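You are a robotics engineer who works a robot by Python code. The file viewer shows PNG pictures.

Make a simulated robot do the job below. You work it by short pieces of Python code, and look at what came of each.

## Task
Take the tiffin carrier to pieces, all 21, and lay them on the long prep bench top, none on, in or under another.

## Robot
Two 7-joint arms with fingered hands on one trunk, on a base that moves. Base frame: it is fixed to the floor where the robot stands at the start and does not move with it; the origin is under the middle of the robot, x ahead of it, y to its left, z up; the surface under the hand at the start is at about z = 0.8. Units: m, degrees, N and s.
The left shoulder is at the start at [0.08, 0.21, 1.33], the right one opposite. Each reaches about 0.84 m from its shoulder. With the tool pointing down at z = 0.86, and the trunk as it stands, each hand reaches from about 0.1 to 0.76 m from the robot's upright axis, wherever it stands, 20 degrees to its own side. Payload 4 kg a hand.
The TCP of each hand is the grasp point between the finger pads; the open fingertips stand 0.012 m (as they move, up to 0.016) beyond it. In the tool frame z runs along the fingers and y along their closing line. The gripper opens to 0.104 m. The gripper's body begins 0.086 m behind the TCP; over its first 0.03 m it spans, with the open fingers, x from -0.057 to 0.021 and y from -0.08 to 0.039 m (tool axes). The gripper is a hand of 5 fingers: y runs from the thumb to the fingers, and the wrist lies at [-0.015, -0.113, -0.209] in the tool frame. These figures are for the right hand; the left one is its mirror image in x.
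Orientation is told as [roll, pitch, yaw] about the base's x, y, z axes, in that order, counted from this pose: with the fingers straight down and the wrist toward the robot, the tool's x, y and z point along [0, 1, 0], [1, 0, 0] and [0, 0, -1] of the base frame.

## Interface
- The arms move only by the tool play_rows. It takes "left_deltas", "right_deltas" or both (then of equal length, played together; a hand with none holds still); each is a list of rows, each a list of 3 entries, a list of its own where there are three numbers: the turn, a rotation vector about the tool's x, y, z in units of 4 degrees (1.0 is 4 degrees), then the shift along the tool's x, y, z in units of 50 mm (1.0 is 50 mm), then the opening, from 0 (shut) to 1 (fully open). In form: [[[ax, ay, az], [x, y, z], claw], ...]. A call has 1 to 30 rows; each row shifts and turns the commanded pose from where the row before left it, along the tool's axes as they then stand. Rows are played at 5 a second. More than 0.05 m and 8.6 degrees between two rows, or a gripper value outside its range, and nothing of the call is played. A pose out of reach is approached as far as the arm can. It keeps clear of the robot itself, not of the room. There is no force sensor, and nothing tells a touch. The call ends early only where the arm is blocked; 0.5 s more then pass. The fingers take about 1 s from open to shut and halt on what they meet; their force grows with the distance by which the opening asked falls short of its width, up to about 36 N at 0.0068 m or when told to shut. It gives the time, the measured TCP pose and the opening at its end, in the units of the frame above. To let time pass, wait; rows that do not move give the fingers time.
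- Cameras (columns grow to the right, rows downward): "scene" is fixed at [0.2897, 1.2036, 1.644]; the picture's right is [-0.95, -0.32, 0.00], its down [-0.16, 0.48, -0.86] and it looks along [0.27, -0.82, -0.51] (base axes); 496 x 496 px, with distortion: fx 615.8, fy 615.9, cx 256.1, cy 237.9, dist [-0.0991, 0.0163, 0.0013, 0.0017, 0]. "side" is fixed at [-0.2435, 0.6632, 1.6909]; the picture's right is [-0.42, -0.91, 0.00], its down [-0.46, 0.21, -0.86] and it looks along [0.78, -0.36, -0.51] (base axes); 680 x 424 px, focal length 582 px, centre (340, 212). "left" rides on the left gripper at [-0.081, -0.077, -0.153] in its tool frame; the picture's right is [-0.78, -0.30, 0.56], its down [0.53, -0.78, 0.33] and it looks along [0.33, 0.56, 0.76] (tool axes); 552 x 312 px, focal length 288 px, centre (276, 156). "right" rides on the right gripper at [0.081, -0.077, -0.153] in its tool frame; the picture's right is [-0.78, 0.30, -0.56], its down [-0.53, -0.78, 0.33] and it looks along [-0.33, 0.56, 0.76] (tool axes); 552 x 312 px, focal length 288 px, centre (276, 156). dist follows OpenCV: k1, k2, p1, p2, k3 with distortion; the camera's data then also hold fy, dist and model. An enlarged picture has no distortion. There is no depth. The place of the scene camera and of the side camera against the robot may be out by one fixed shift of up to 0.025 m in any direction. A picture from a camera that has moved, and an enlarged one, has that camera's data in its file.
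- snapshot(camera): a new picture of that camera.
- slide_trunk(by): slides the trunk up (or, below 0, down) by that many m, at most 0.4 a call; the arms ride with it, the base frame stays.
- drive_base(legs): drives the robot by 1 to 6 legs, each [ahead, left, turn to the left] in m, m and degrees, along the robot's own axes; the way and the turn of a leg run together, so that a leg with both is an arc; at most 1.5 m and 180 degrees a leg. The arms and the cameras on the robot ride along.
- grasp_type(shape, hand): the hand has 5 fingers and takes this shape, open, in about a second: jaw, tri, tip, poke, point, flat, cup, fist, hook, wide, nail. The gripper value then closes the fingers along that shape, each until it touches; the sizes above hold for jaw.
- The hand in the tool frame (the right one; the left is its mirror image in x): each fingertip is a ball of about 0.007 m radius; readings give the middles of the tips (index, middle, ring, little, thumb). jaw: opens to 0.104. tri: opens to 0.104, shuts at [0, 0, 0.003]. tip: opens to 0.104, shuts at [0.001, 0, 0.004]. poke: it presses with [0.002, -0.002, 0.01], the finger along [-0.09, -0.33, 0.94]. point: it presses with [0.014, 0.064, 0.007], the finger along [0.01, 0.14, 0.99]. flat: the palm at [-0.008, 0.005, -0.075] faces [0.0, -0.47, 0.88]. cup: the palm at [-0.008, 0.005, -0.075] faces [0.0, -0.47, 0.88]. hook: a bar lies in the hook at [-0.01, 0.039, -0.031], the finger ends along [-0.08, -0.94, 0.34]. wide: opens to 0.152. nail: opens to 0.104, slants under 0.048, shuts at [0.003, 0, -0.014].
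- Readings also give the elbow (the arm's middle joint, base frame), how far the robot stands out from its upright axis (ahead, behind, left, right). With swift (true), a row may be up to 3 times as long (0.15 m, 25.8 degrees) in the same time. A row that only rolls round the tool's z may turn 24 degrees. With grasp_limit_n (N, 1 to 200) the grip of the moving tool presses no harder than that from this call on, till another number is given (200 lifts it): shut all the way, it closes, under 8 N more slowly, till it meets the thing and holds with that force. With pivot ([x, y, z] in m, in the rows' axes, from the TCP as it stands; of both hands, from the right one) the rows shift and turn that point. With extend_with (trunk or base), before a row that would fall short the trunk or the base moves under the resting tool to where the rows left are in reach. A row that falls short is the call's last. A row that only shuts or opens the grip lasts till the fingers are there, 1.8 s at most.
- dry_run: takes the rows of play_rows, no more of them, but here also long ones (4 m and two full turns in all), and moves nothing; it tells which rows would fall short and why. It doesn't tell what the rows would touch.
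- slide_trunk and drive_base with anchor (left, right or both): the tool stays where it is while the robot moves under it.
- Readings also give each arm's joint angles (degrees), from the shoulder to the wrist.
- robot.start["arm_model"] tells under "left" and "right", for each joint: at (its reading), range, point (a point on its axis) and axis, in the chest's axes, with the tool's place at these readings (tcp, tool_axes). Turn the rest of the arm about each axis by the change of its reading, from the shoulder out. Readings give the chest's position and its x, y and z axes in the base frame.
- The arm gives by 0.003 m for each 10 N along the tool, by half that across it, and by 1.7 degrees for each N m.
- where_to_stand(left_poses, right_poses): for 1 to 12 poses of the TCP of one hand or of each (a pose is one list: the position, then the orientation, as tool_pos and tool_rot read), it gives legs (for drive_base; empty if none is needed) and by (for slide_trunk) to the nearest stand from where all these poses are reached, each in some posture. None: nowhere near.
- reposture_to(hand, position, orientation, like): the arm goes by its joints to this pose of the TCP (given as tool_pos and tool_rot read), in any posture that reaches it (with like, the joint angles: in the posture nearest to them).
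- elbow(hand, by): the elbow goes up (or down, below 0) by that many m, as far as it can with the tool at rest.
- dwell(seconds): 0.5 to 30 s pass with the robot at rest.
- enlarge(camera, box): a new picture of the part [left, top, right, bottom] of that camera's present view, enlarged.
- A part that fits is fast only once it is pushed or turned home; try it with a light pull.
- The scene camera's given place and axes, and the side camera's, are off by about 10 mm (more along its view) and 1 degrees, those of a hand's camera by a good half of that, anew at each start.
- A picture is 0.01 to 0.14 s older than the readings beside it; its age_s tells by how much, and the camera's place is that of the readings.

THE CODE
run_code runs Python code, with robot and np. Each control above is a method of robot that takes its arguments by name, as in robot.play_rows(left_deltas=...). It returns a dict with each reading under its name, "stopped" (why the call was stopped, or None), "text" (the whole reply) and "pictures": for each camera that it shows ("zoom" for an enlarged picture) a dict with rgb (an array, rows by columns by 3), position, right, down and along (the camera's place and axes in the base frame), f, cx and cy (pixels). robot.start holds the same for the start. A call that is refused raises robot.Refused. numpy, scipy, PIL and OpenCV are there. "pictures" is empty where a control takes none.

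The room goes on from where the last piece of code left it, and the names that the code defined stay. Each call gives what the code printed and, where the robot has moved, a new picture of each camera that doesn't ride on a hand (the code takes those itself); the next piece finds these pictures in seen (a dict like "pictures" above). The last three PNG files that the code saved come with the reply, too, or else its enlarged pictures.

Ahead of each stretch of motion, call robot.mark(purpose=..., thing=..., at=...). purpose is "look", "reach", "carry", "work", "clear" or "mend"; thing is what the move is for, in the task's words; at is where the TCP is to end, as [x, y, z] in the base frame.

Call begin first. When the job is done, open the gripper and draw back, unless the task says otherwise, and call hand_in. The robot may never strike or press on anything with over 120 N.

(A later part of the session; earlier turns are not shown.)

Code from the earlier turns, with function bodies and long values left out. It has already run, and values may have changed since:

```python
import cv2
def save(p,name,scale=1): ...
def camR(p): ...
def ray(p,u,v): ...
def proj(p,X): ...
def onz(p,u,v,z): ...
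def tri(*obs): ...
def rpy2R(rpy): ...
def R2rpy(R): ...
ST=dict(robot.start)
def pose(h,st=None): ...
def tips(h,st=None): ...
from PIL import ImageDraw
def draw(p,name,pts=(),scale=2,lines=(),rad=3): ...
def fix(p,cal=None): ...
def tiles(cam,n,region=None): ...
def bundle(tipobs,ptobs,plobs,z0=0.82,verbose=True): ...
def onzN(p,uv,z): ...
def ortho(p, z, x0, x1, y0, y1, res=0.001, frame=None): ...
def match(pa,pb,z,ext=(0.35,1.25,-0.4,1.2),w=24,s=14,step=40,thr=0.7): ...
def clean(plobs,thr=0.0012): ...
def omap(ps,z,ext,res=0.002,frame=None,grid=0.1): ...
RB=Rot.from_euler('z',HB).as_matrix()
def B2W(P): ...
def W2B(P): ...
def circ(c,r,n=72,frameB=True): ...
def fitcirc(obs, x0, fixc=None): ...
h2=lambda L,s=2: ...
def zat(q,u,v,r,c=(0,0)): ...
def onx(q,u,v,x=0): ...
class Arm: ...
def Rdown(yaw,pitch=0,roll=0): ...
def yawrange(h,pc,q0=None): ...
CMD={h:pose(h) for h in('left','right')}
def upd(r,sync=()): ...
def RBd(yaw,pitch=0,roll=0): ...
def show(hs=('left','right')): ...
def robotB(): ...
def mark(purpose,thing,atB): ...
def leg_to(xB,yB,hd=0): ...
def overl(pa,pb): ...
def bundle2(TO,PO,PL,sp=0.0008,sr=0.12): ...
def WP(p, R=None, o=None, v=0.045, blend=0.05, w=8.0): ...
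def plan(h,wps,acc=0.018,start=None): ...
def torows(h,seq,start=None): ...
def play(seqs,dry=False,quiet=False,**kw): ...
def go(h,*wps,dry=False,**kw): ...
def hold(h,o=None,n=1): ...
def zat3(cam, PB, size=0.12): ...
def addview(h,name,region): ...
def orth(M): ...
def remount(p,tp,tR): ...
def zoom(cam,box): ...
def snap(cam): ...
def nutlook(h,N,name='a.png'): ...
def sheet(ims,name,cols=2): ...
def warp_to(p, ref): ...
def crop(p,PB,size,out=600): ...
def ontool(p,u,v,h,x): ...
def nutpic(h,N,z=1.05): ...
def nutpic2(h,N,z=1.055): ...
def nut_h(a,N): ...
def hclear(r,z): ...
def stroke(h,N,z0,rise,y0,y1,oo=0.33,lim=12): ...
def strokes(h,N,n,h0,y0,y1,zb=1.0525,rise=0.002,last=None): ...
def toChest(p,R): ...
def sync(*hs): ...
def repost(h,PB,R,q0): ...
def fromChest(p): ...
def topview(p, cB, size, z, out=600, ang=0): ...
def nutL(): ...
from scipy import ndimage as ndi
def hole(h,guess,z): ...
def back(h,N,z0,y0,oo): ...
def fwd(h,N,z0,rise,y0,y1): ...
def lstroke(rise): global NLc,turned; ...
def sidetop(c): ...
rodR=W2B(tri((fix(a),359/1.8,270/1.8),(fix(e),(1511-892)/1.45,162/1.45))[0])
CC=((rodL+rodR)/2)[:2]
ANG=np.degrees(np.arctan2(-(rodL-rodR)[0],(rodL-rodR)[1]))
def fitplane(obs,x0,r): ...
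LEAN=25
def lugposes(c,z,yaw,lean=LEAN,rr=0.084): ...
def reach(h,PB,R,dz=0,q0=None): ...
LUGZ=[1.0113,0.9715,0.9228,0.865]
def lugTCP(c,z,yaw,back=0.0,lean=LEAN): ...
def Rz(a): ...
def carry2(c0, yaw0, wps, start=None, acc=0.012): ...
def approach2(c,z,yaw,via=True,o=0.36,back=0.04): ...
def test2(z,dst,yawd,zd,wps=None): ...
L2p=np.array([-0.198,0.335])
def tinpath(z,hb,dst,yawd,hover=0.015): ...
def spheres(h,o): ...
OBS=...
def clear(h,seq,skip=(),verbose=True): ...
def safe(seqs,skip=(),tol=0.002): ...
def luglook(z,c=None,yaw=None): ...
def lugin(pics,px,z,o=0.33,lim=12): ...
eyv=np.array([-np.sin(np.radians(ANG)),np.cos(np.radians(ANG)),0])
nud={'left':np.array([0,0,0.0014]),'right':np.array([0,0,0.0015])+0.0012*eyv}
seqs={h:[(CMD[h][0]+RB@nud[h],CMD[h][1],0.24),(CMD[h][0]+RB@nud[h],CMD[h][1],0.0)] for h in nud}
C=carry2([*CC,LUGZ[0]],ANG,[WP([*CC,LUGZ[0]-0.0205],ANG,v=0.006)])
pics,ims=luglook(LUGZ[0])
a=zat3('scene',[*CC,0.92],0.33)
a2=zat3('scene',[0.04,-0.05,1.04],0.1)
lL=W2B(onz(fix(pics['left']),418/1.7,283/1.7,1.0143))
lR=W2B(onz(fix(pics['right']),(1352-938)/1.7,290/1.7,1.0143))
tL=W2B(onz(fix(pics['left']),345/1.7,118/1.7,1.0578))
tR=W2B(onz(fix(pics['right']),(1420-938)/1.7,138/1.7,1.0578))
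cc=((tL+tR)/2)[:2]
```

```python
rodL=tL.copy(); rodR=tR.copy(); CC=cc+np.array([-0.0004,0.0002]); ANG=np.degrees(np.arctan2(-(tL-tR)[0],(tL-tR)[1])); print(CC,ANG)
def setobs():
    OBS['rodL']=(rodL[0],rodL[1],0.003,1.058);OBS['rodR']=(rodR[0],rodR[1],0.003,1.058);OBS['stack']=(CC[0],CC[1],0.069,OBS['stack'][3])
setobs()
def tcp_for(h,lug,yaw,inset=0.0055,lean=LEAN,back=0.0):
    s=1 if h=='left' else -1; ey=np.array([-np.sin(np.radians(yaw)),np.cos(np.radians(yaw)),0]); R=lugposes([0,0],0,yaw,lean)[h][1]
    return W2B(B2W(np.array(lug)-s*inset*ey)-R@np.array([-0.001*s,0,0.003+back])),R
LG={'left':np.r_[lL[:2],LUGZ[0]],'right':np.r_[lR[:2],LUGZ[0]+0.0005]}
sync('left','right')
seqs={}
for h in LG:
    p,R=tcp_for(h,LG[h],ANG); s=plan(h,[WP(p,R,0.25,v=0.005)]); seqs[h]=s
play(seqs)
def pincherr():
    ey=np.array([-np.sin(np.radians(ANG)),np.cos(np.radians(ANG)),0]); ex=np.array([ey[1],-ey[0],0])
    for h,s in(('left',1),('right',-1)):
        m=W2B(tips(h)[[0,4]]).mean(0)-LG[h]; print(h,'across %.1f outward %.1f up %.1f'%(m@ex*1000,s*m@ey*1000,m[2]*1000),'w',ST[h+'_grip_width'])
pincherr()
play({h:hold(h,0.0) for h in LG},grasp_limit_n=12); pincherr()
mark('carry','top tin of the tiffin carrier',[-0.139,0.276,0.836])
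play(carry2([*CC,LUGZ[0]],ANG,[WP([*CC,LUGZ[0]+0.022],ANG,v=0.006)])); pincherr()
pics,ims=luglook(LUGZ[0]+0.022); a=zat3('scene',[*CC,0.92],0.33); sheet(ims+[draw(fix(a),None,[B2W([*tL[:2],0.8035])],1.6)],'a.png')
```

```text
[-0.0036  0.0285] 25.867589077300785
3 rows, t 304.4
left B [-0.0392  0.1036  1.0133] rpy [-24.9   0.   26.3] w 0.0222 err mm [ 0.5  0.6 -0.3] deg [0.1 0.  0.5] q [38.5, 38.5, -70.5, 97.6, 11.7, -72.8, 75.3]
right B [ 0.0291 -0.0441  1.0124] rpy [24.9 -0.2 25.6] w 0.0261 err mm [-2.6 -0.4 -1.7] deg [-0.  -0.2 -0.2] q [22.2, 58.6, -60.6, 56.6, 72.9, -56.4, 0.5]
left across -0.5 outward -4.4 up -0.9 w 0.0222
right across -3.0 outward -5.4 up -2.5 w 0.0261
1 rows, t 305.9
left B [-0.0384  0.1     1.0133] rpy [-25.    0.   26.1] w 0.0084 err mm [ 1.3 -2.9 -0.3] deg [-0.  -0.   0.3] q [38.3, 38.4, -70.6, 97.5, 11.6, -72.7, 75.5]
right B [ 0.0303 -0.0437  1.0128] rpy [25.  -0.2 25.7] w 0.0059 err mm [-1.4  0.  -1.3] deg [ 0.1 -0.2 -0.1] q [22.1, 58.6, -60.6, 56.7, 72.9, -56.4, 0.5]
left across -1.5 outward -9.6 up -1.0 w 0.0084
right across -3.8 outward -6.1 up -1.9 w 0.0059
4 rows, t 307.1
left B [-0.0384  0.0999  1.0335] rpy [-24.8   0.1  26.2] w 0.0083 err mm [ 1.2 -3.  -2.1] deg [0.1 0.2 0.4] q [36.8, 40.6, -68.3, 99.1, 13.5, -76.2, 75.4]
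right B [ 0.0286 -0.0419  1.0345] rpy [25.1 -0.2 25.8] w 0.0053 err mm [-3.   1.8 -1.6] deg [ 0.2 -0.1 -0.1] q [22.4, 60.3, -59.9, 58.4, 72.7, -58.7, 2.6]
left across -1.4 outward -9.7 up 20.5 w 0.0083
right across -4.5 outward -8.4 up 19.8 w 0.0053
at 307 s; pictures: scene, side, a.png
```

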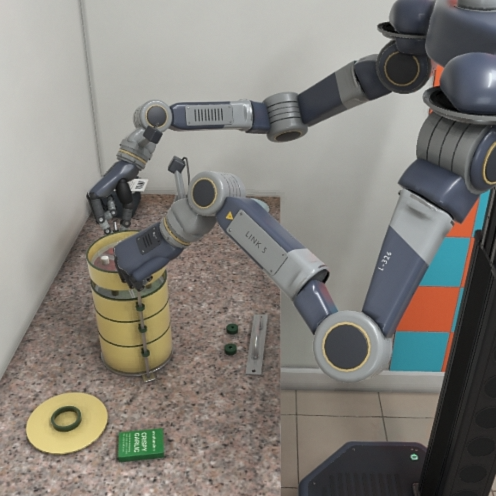

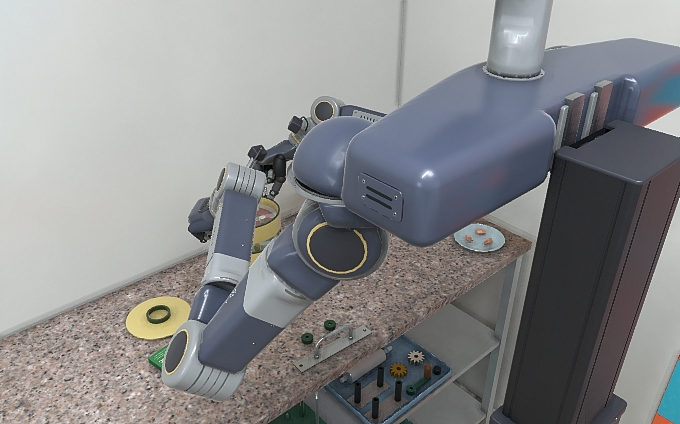

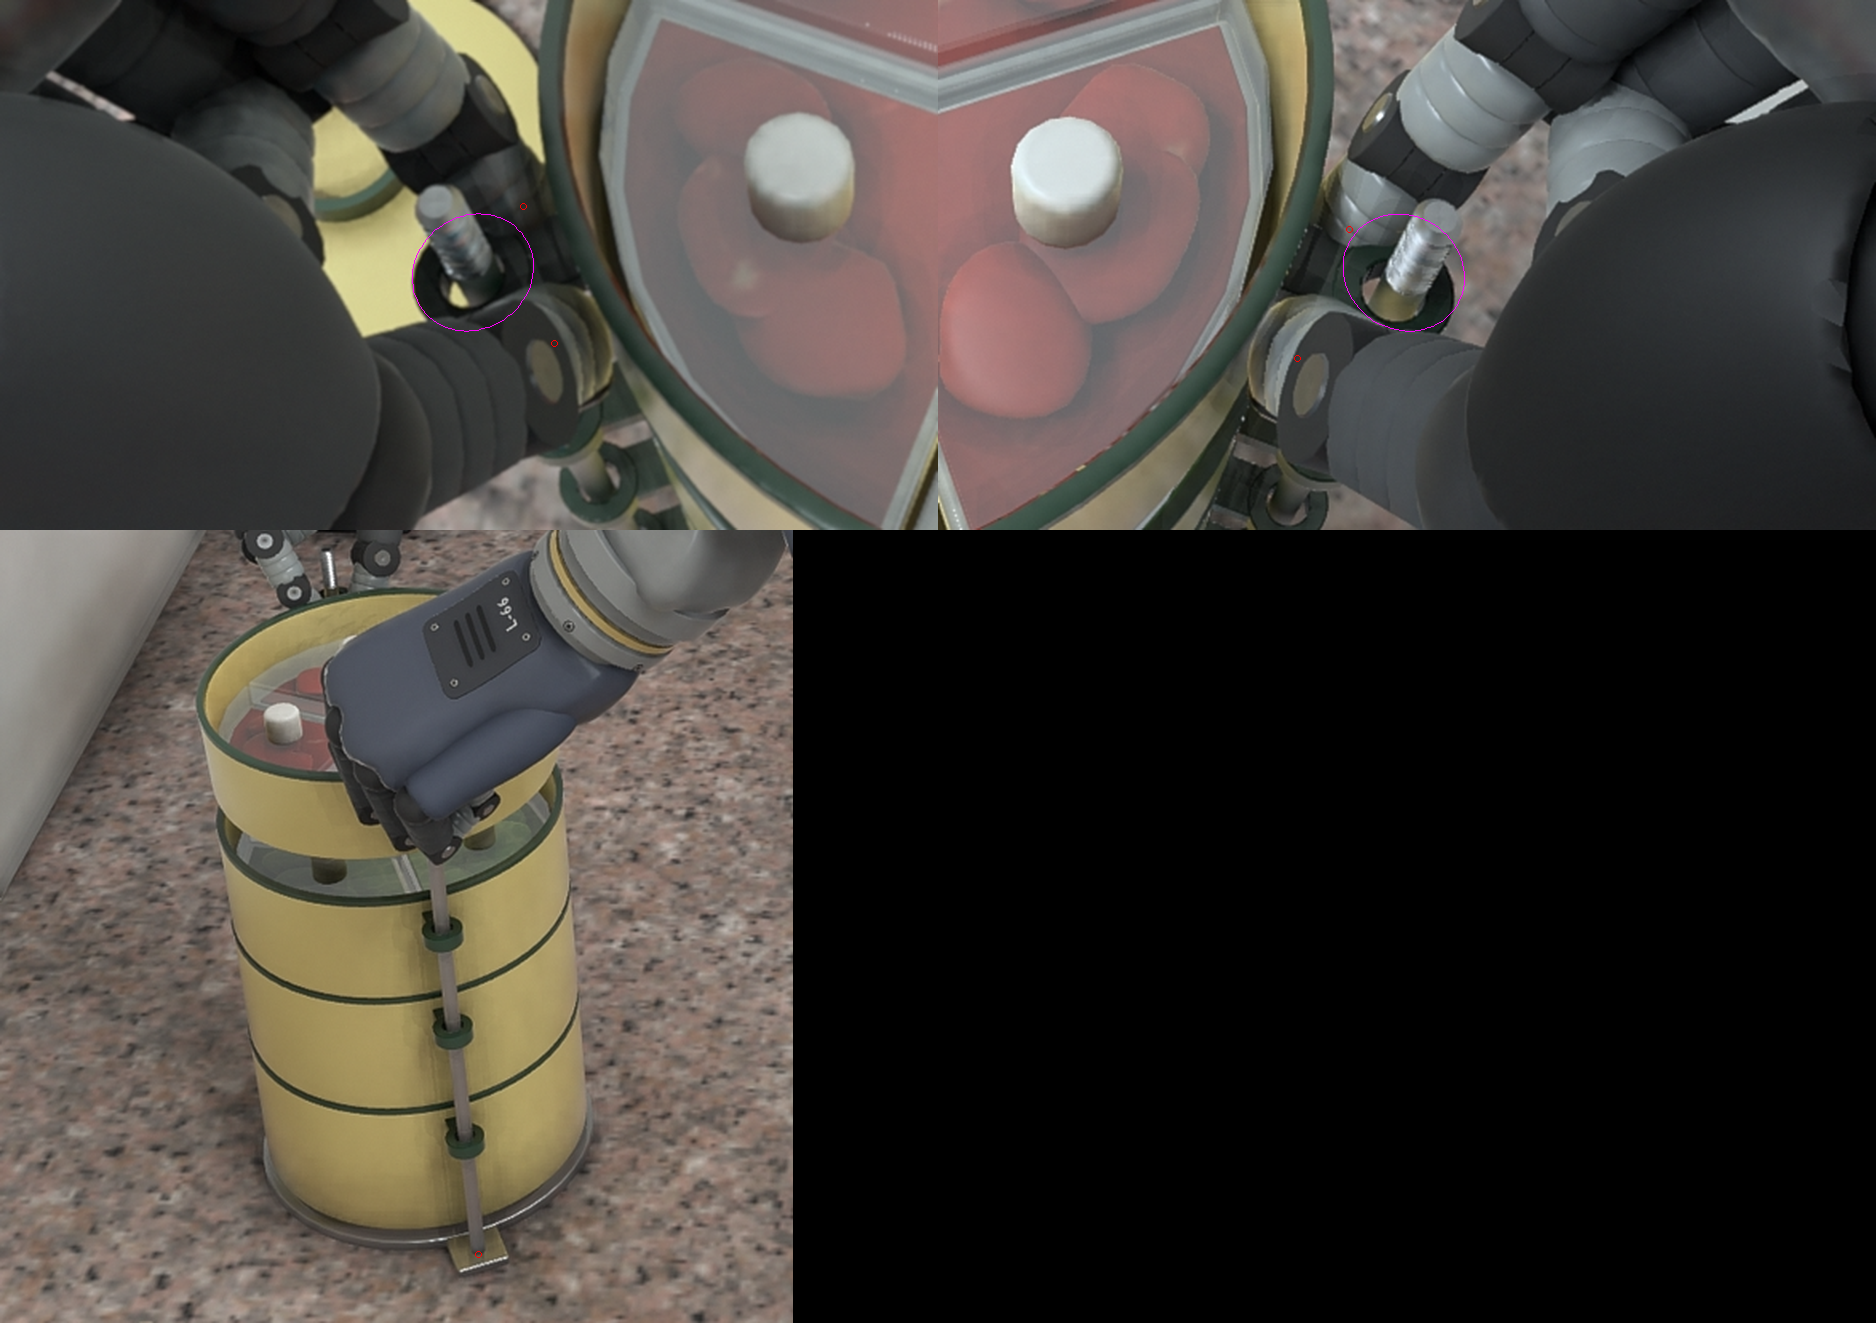

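```python
dst=L2p; yd=45
C=carry2([*CC,LUGZ[0]+0.022],ANG,tinpath(LUGZ[0],0.036,dst,yd,0.016))
if safe(C,skip=('rodL','rodR')):
    print([round(clear(h,C[h][9:],verbose=False),3) for h in C])
    play(C)
    for h in C: print(W2B(tips(h)[[0,4]]).mean(0))
    a=zat3('scene',[*dst,0.84],0.25); e=zat3('side',[*dst,0.84],0.3); pics,ims=luglook(0.852,dst,yd)
    sheet(ims+[draw(fix(a),None,[],1.6),draw(fix(e),None,[],1.6)],'a.png')
```

```text
left near: {}
right near: {}
[0.044, 0.037]
23 rows, t 312.2
left B [-0.2572  0.3875  0.8497] rpy [-25.3   0.1  44.9] w 0.0078 err mm [-0.8 -6.  -4.6] deg [-0.3 -0.1 -0. ] q [86.0, -16.2, -21.4, 99.0, 32.3, -58.2, -24.5]
right B [-0.1435  0.2793  0.8508] rpy [25.1  0.1 45. ] w 0.0053 err mm [-2.5  1.  -4. ] deg [ 0.   0.1 -0.1] q [-31.5, 53.1, -57.4, 22.3, 79.4, -29.4, -7.7]
[-0.2553  0.3849  0.8481]
[-0.1459  0.2789  0.8476]
at 312 s; pictures: scene, side, a.png
```

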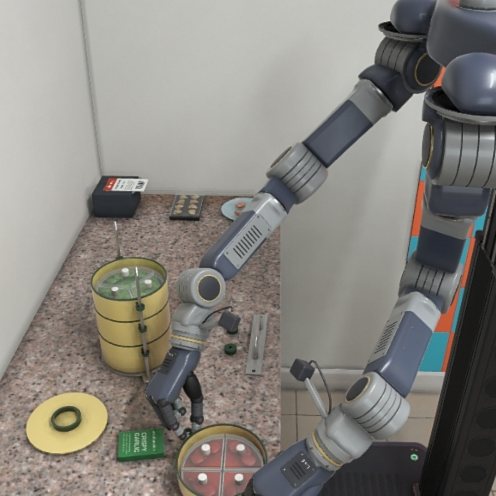

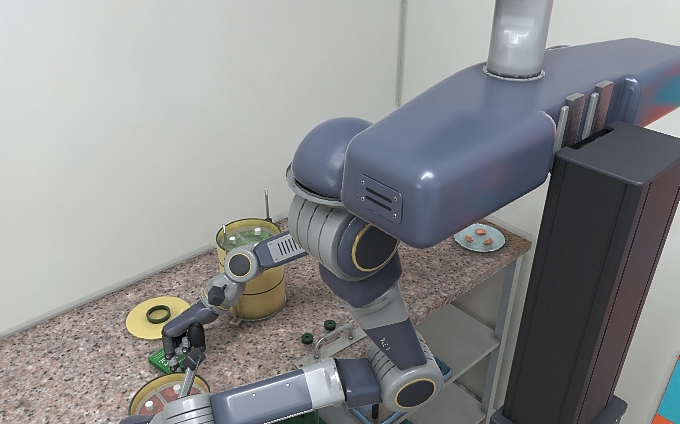

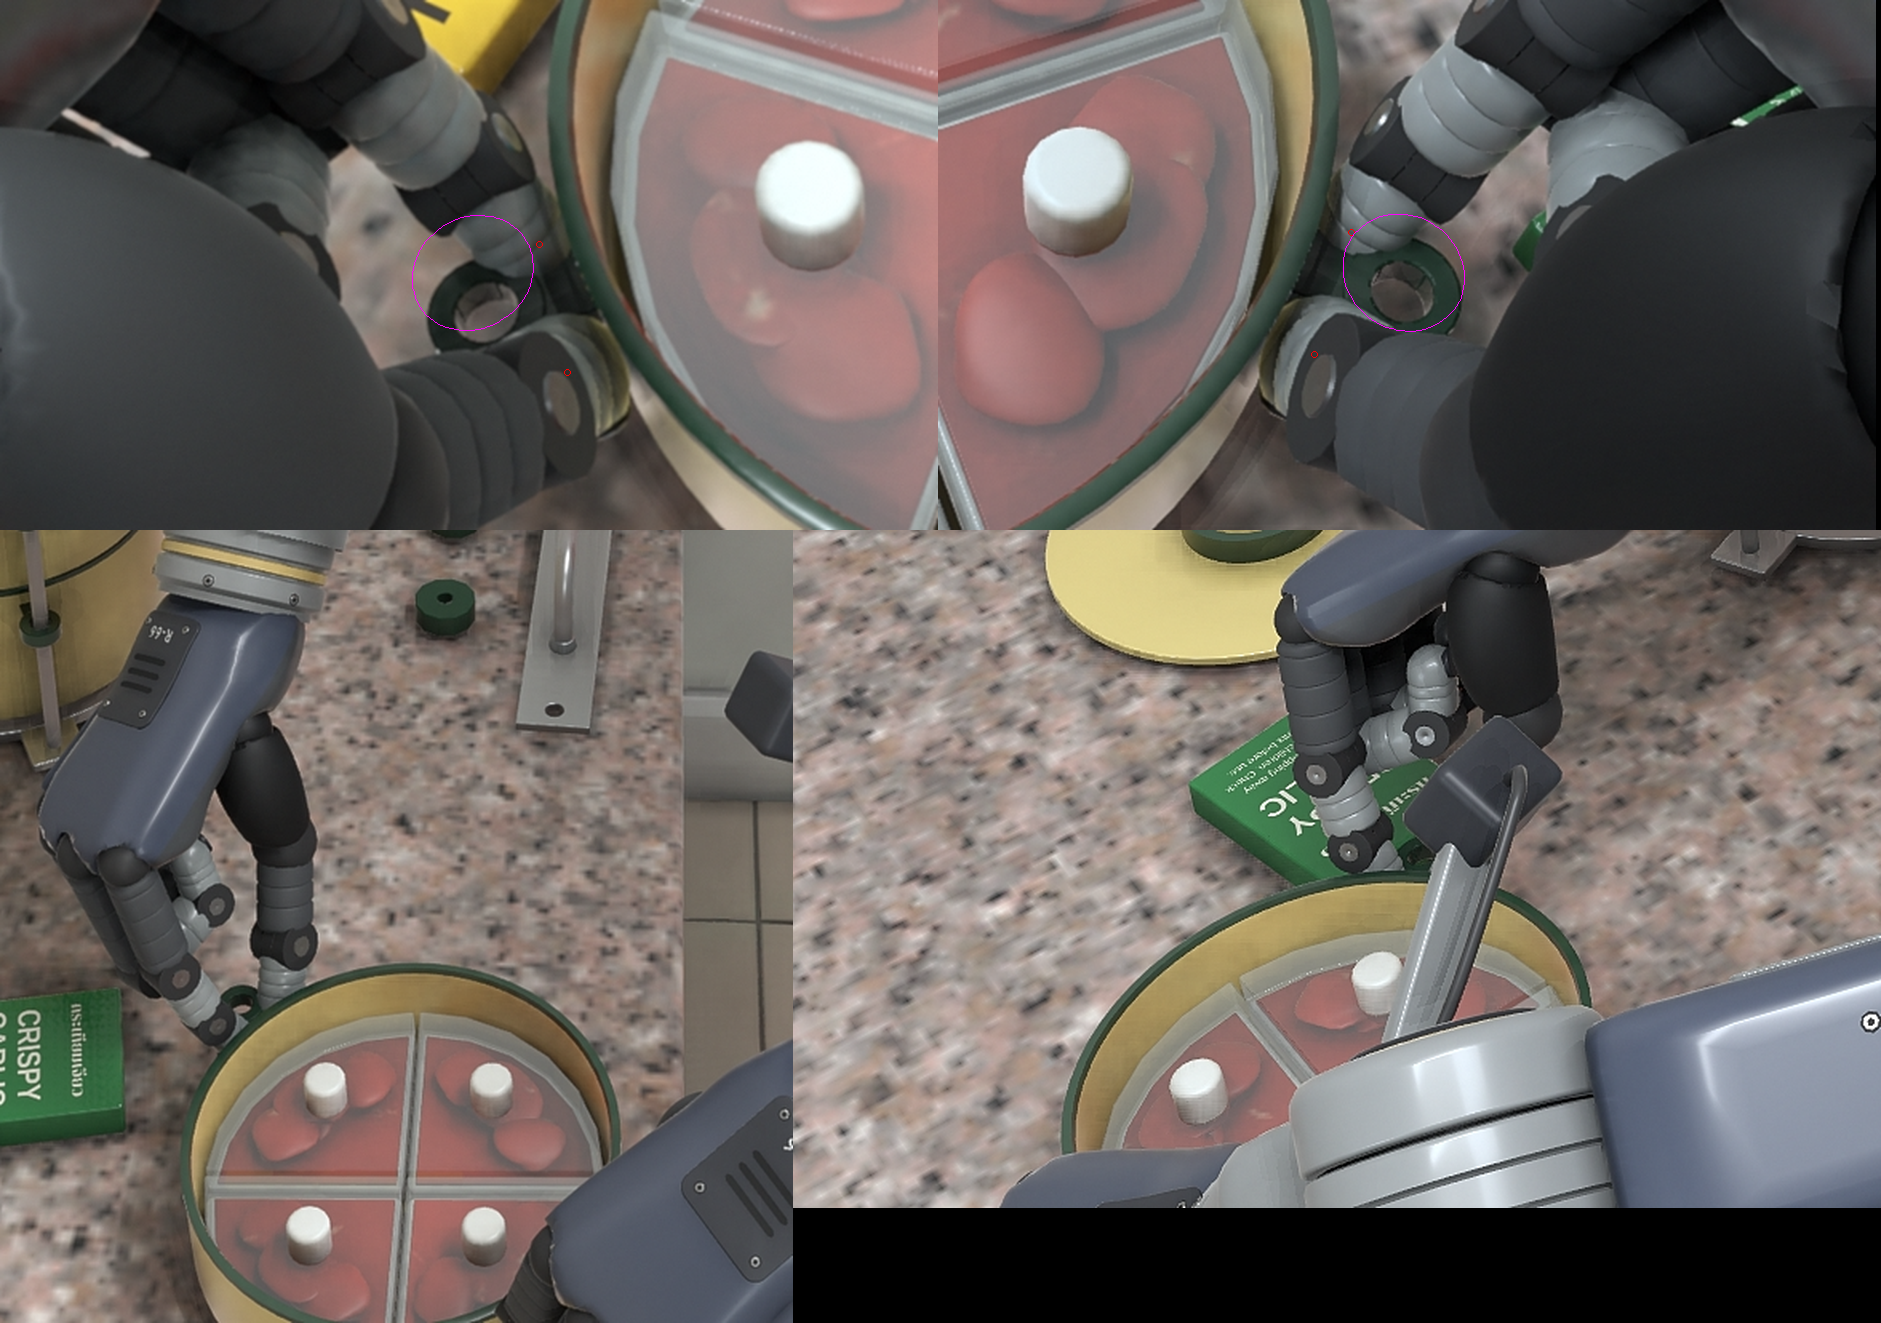

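```python
play(carry2([*dst,0.85],yd,[WP([*dst,0.85-0.016],yd,v=0.005)]))
for h in C: print(W2B(tips(h)[[0,4]]).mean(0))
a=zat3('scene',[*dst,0.84],0.2); d=zat3('left',[*dst,0.84],0.25); f=zat3('right',[*dst,0.84],0.25)
sheet([draw(fix(d),None,[],1.7),draw(fix(f),None,[],1.7),draw(fix(a),None,[],1.6)],'a.png')
```

```text
4 rows, t 313.3
left B [-0.257   0.389   0.8367] rpy [-25.2   0.1  44.9] w 0.0078 err mm [-0.6 -4.5 -1.6] deg [-0.2 -0.1 -0.1] q [85.7, -15.8, -21.0, 95.9, 33.6, -56.0, -26.4]
right B [-0.1414  0.2809  0.8354] rpy [25.1  0.  44.9] w 0.0052 err mm [-0.4  2.6 -3.4] deg [ 0.1  0.1 -0. ] q [-35.6, 53.7, -52.6, 14.7, 84.9, -28.2, -17.0]
[-0.2552  0.3864  0.8351]
[-0.1439  0.2806  0.8322]
at 313 s; pictures: scene, side, a.png
```

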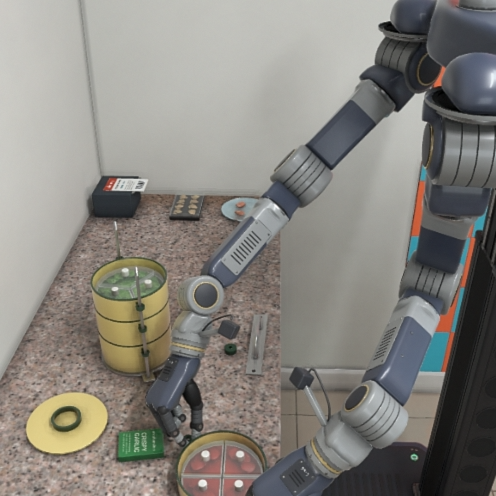

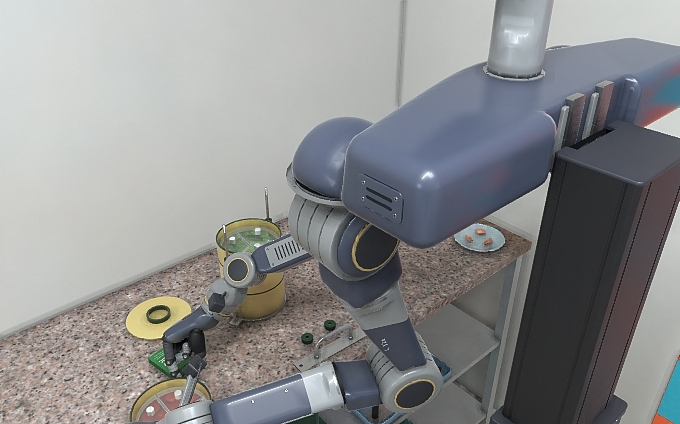

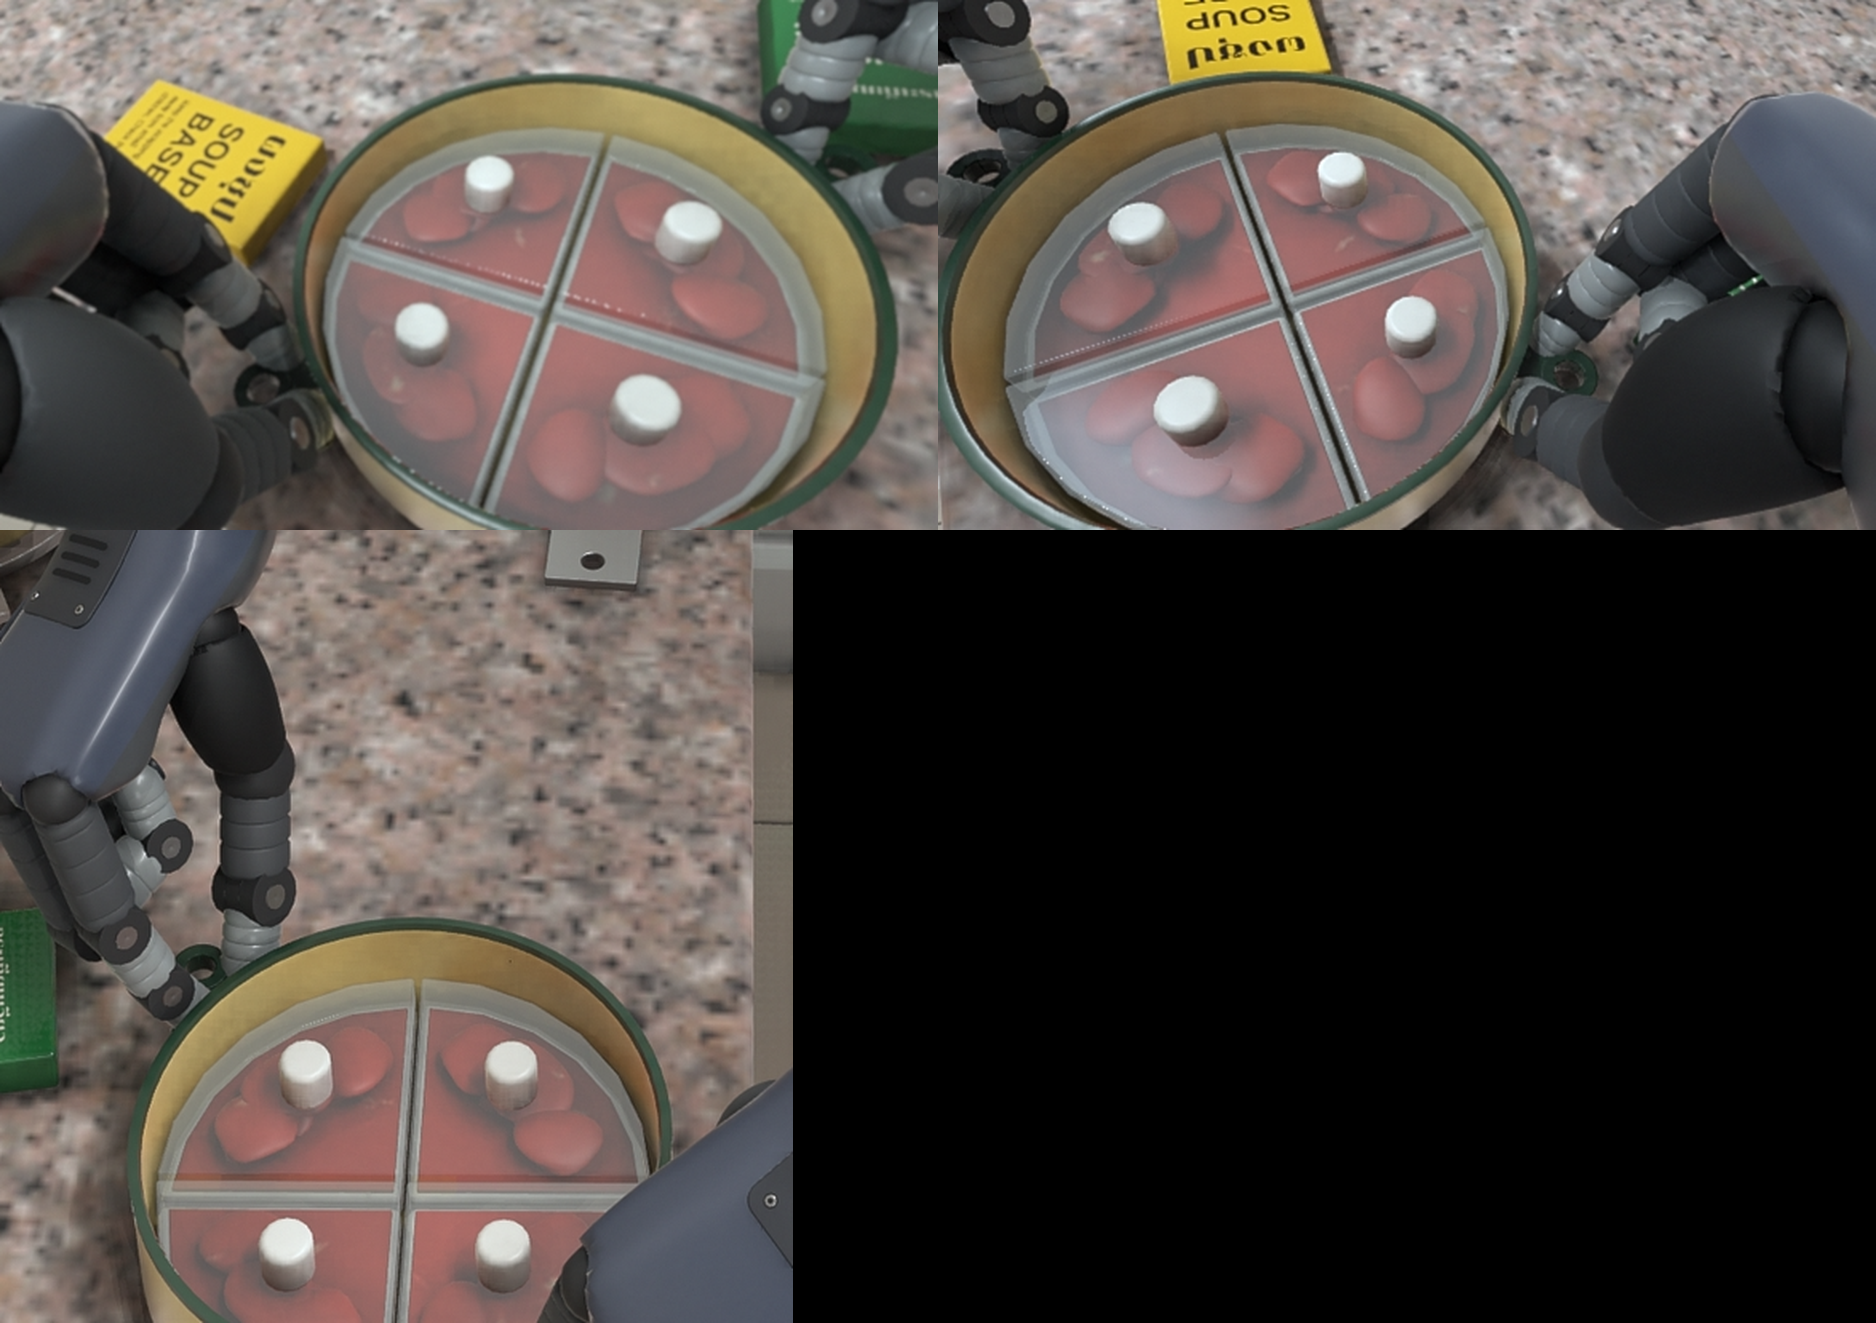

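```python
KN={}
for n,(ps,pl,pr) in dict(A=((304,528),(692,220),(473,316)),B=((511,528),(648,400),(250,402)),C=((286,708),(489,174),(403,170)),D=((502,709),(420,324),(198,222))).items():
    X,er=tri((fix(a),ps[0]/1.6,ps[1]/1.6),(fix(d),pl[0]/1.7,pl[1]/1.7),(fix(f),pr[0]/1.7,pr[1]/1.7)); KN[n]=W2B(X); print(n,KN[n],er)
T1c=np.mean(list(KN.values()),0); print(T1c)
OBS['stack']=(CC[0],CC[1],0.069,0.982); OBS['tin1']=(T1c[0],T1c[1],0.069,0.845)
def knobfind(h,k,size=0.05,pic=None):
    d=pic or zat3(h,k,0.09); T=topview(d,k[:2],size,k[2],500); im=np.array(T).astype(float); s=size/500
    w=im.min(2); sat=(im.max(2)-w)/(im.max(2)+1)
    cen=w[170:330,170:330]; thr=0.72*np.percentile(cen,90)
    m=((w>thr)&(sat<0.22)).astype(np.uint8); m=cv2.morphologyEx(m,cv2.MORPH_CLOSE,np.ones((7,7),np.uint8))
    D=ndi.distance_transform_edt(m); D[:130]=0;D[-130:]=0;D[:,:130]=0;D[:,-130:]=0
    ii,jj=np.where(D>D.max()-4); cam=W2B(fix(d)['position'])[:2]-k[:2]; cam/=np.linalg.norm(cam)
    P=np.c_[250-ii,250-jj]*s; t=P@cam; c=P[t<t.min()+0.0006].mean(0)
    r=D.max(); u,v=250-c[1]/s,250-c[0]/s; dr=ImageDraw.Draw(T); dr.ellipse([u-r,v-r,u+r,v+r],outline=(0,0,255)); dr.ellipse([247,247,253,253],outline=(255,0,0))
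    return k[:2]+c,r*s,T
def backoff(h,o,dist=0.05):
    p,R=CMD[h]; return hold(h,o),(p,R,o),WP(W2B(p-R[:,2]*dist),R,o,v=0.025,blend=0.02)
mark('clear','top tin of the tiffin carrier',[0.0,-0.11,1.12])
h1,s1,w1=backoff('left',0.3,0.06); h2_,s2,w2=backoff('right',0.3,0.06)
k=KN['D']
sl=h1+plan('left',[w1,WP([k[0],k[1],k[2]+0.06],42,0.28,blend=0.02),WP([k[0],k[1],k[2]+0.03],42,0.27,v=0.02)],start=s1)
Rr=lugposes(CC,1,ANG,28)['right'][1]
sr=h2_+plan('right',[w2,WP([-0.15,0.14,1.09],None,0.36,blend=0.08),WP([-0.04,-0.12,1.12],Rr,0.36)],start=s2)
clear('left',sl[3:]);clear('right',sr[3:])
if safe({'left':sl,'right':sr},skip=('tin1',)):
    play({'left':sl,'right':sr})
    c,r,T=knobfind('left',k); print(c,r,c-k[:2]); T.save('a.png')
```

```text
A [-0.1702  0.3071  0.8389] [0.0005, 0.0008, 0.0007]
B [-0.2254  0.3059  0.8395] [0.0009, 0.0009, 0.0011]
C [-0.1713  0.362   0.8373] [0.0006, 0.001, 0.0007]
D [-0.2266  0.3617  0.8388] [0.0008, 0.0012, 0.0008]
[-0.1984  0.3342  0.8386]
left near: {'tin1': (0.0128, 4, 0)}
right near: {}
left near: {}
right near: {}
16 rows, t 318.5
left B [-0.2243  0.3603  0.8697] rpy [-0.1  0.  42.1] w 0.0294 err mm [ 2.3 -1.3  0.9] deg [-0.1 -0.1  0. ] q [78.0, -16.6, -42.6, 104.9, -14.5, -55.6, 6.0]
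right B [-0.0412 -0.1202  1.1184] rpy [28.  -0.4 26. ] w 0.0373 err mm [-1.2 -0.2 -1.6] deg [ 0.2 -0.4  0.1] q [41.8, 61.1, -59.5, 80.7, 78.4, -72.6, 8.3]
[-0.2271  0.3612] 0.006166036003787199 [-0.0005 -0.0004]
at 318 s; pictures: scene, side, a.png
```

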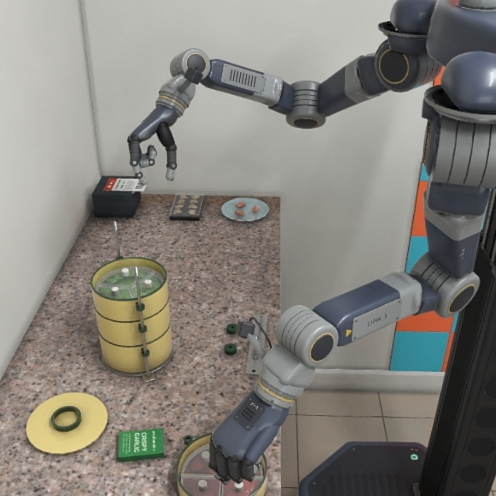

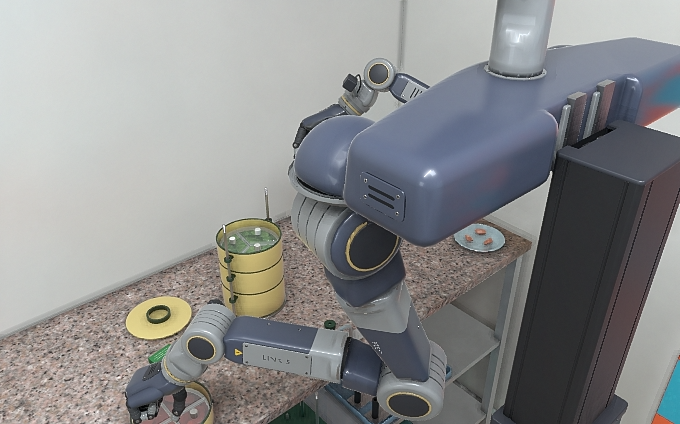

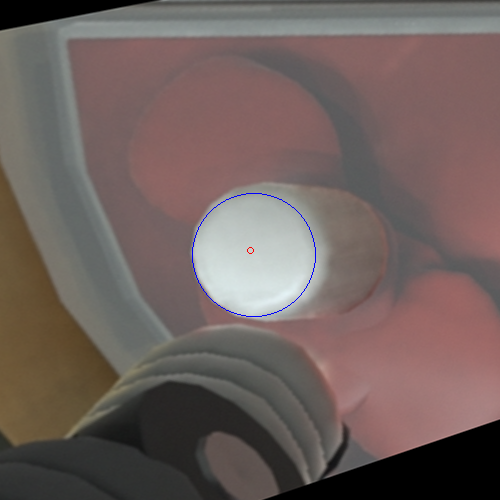

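```python
def pinchknob(h,k,c,yaw,lim=9):
    sync(h); s=1 if h=='right' else -1; R=RBd(yaw)
    tgt=W2B(B2W([*c,k[2]])-R@np.array([0.0005*s,0,0]))
    seq=plan(h,[WP(tgt,R,0.25,v=0.012)]); play({h:seq},quiet=True)
    m=W2B(tips(h)[[0,4]]).mean(0); e=np.r_[c,k[2]-0.003]-m; print('before closing, knob from pinch mm',np.round((RB@e)@R*1000,1))
    seq=[]
    el=(RB@e)@R
    if abs(el[0])>0.0015 or abs(el[2])>0.002 or abs(el[1])>0.003: seq=[(CMD[h][0]+0.8*(RB@e),R,0.22)]
    p=seq[-1][0] if seq else CMD[h][0]
    play({h:seq+[(p,R,0.0)]},grasp_limit_n=lim,quiet=True); print('width',ST[h+'_grip_width'],ST[h+'_fingertips'][0],ST[h+'_fingertips'][4]); return pose(h)[0][2]
k=KN['D'].copy(); k[2]=T1c[2]
mark('reach','quarter tub of the top tin',k)
zg=pinchknob('left',k,c,42)
cell=np.array([0.01,0.47])
mark('carry','quarter tub of the top tin',[*cell,0.837])
p=W2B(CMD['left'][0]); go('left',WP([p[0],p[1],p[2]+0.058],None,v=0.012))
a=zat3('scene',[*T1c[:2],0.86],0.2); d=zat3('left',[k[0],k[1],0.88],0.2)
sheet([draw(fix(a),None,[],1.6),draw(fix(d),None,[],2)],'a.png')
```

```text
before closing, knob from pinch mm [-0.1  3.1 -0.6]
width 0.017 [-0.0016, 0.0122, 0.0026] [-0.0009, -0.0117, 0.0017]
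5 rows, t 322.1
left B [-0.2249  0.362   0.8947] rpy [-0.1  0.  42.1] w 0.0141 err mm [ 0.5 -1.2 -2.4] deg [-0.1 -0.1  0. ] q [76.1, -15.0, -42.3, 109.1, -13.9, -61.0, 6.6]
at 322 s; pictures: scene, side, a.png
```

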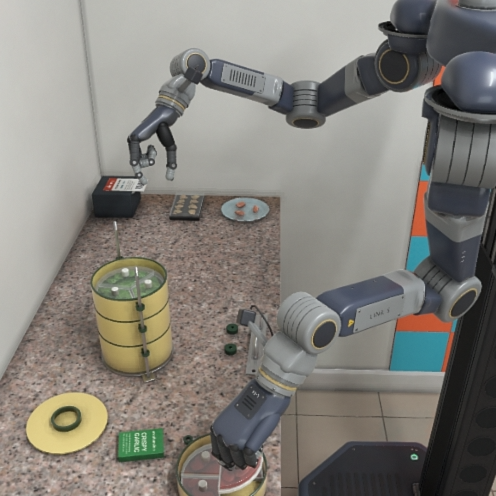

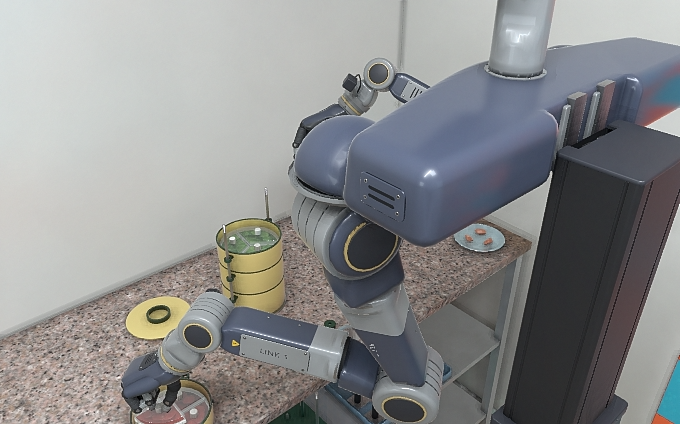

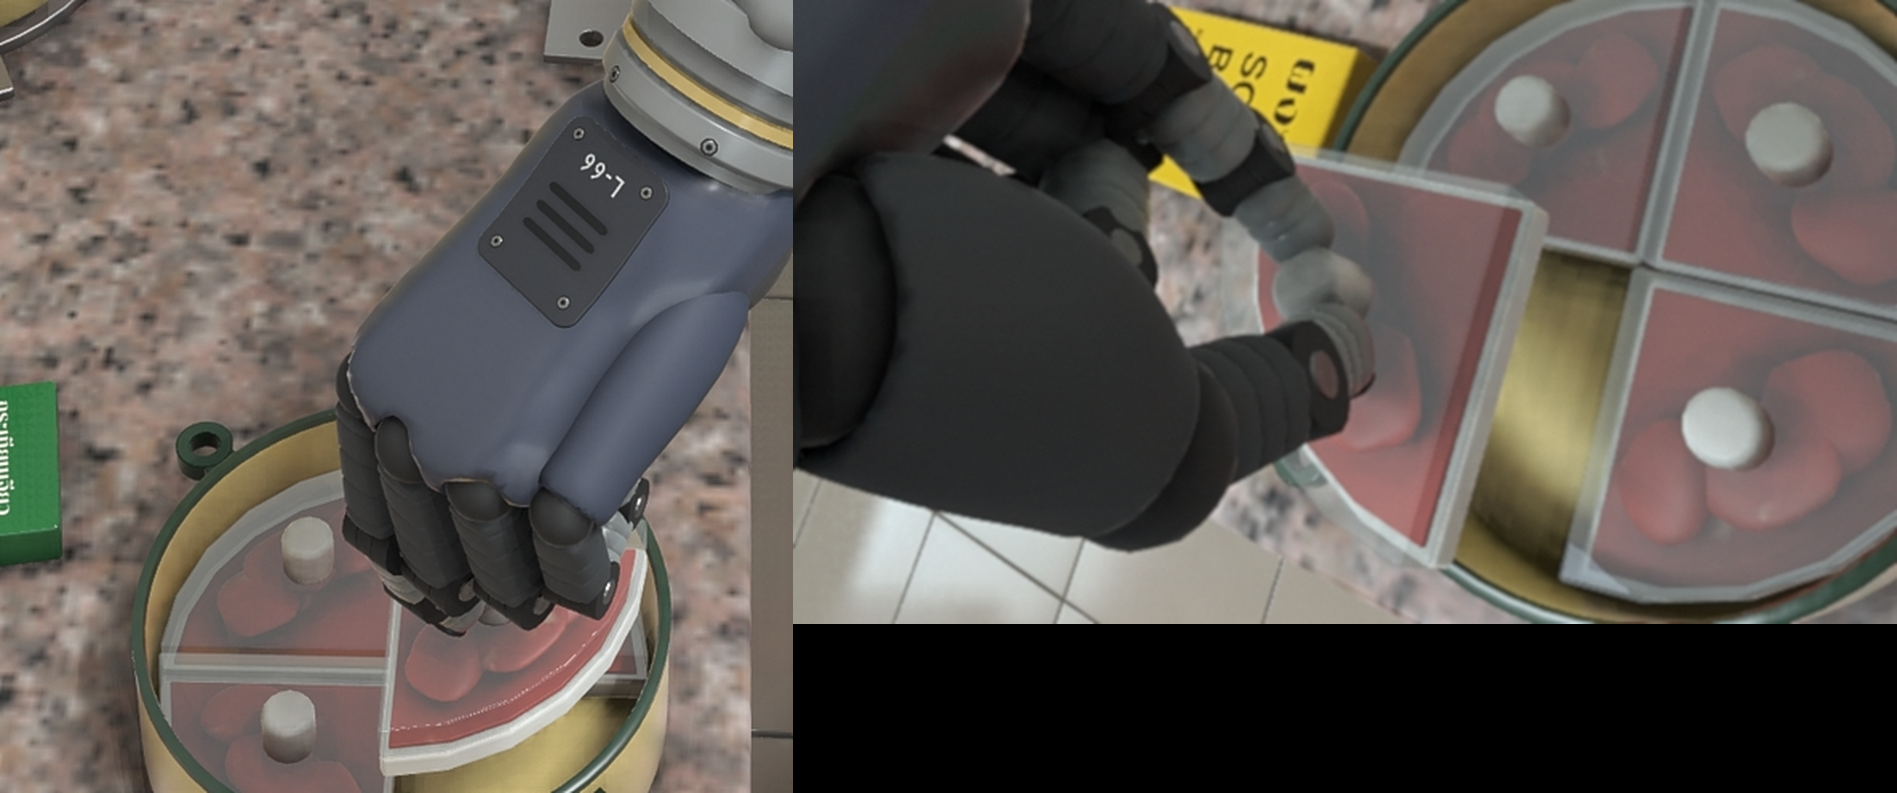

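```python
p=W2B(CMD['left'][0])
seq=plan('left',[WP([*(0.8*cell+0.2*p[:2]),0.90],32,v=0.035,blend=0.04),WP([*cell,zg+0.012],28,v=0.025)])
if safe({'left':seq}):
    play({'left':seq})
    e=zat3('side',[*cell,0.83],0.18); d=zat3('left',[*cell,0.83],0.2)
    sheet([draw(fix(e),None,[],1.4),draw(fix(d),None,[],1.7)],'a.png')
```

```text
left near: {}
10 rows, t 325.1
left B [0.0088 0.471  0.8472] rpy [ 0.2 -0.2 28.2] w 0.0142 err mm [-1.2  1.  -3. ] deg [ 0.3 -0.1  0.2] q [45.0, 44.9, -47.6, 40.9, 20.5, -41.0, 19.2]
at 325 s; pictures: scene, side, a.png
```

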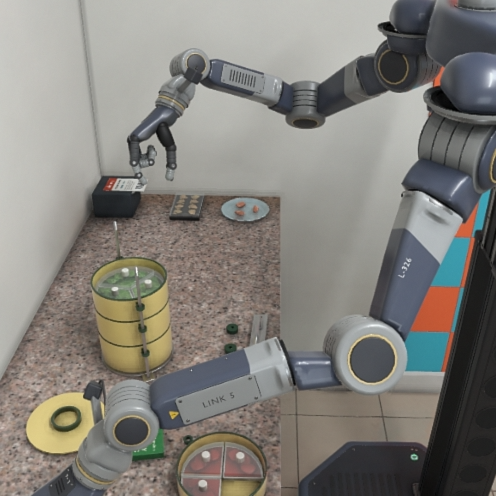

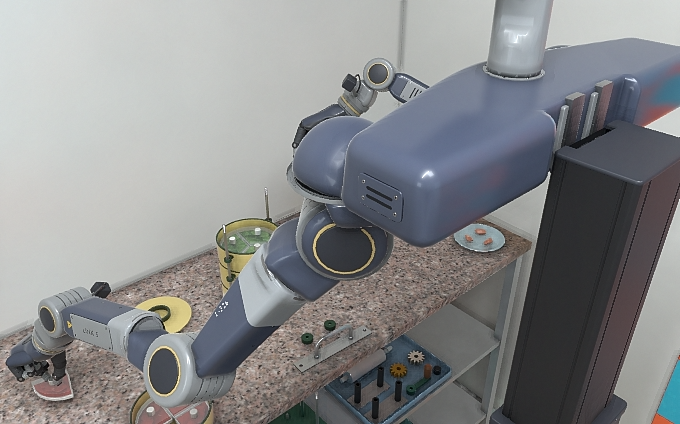

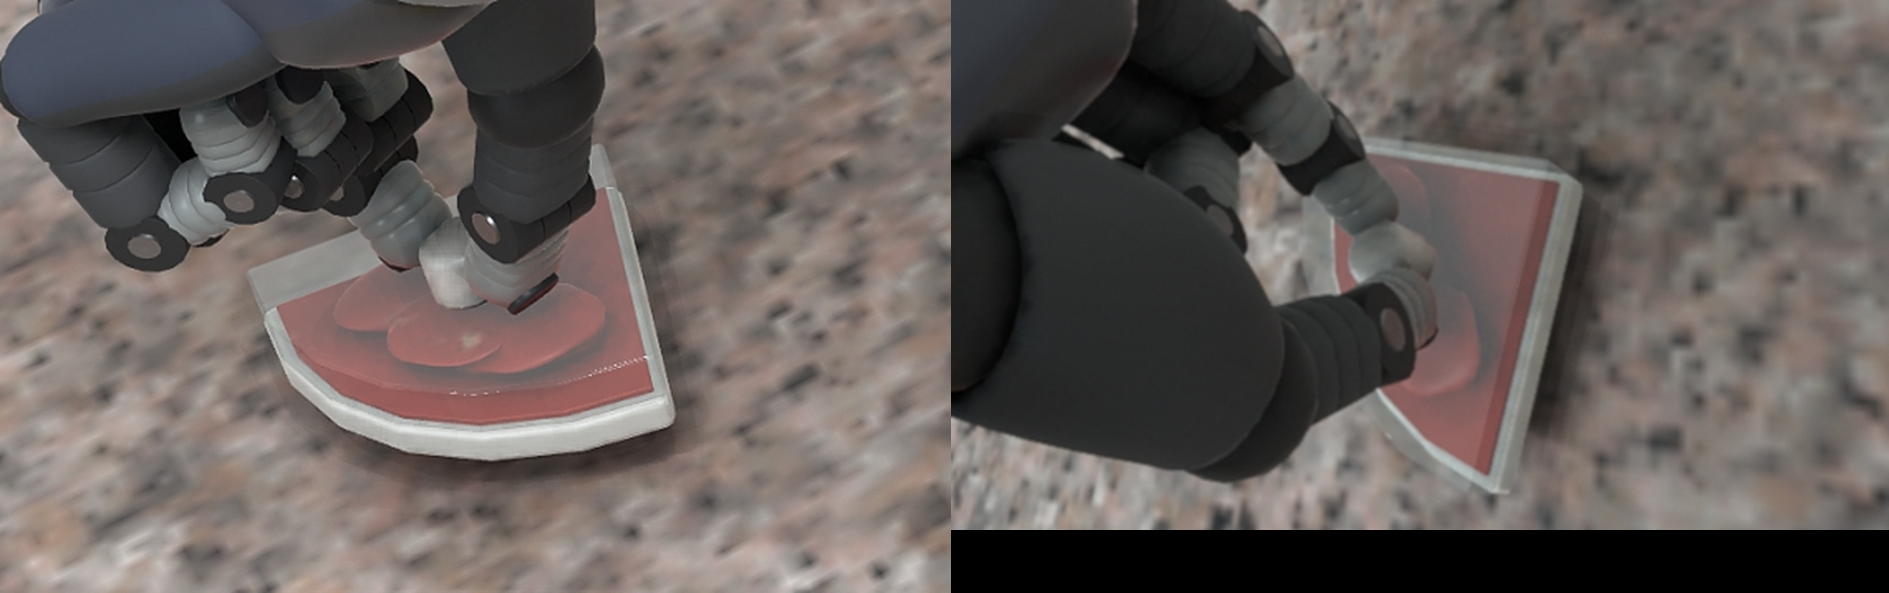

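```python
q=fix(e)
ztop=0.8472-0.0118
for top,bot in [((648,357),(672,424)),((247,272),(266,322))]:
    P=W2B(onz(q,top[0]/1.4,top[1]/1.4,ztop)); print(P, np.linalg.norm(P[:2]-cell))
    zs=np.linspace(0.79,ztop,200); uv=proj(q,B2W(np.c_[np.full(200,P[0]),np.full(200,P[1]),zs]))*1.4
    i=np.argmin(np.abs(uv[:,1]-bot[1])); print('bottom z',zs[i],uv[i])
print(W2B(tri((q,648/1.4,357/1.4),(fix(d),(1497-951)/1.7,491/1.7))[0]))
e5=zat3('side',[*cell,0.82],0.1); draw(crop(e5,[*cell,0.825],0.11,1000),'a.png',[],1)
```

```text
[-0.0321  0.4519  0.8354] 0.045865073989488095
bottom z 0.8176050251256282 [670.2831 423.666 ]
[0.0388 0.5011 0.8354] 0.042406574992007263
bottom z 0.8219396984924623 [266.1261 322.2545]
[-0.0304  0.4497  0.8319]
at 325 s; pictures: a.png
```

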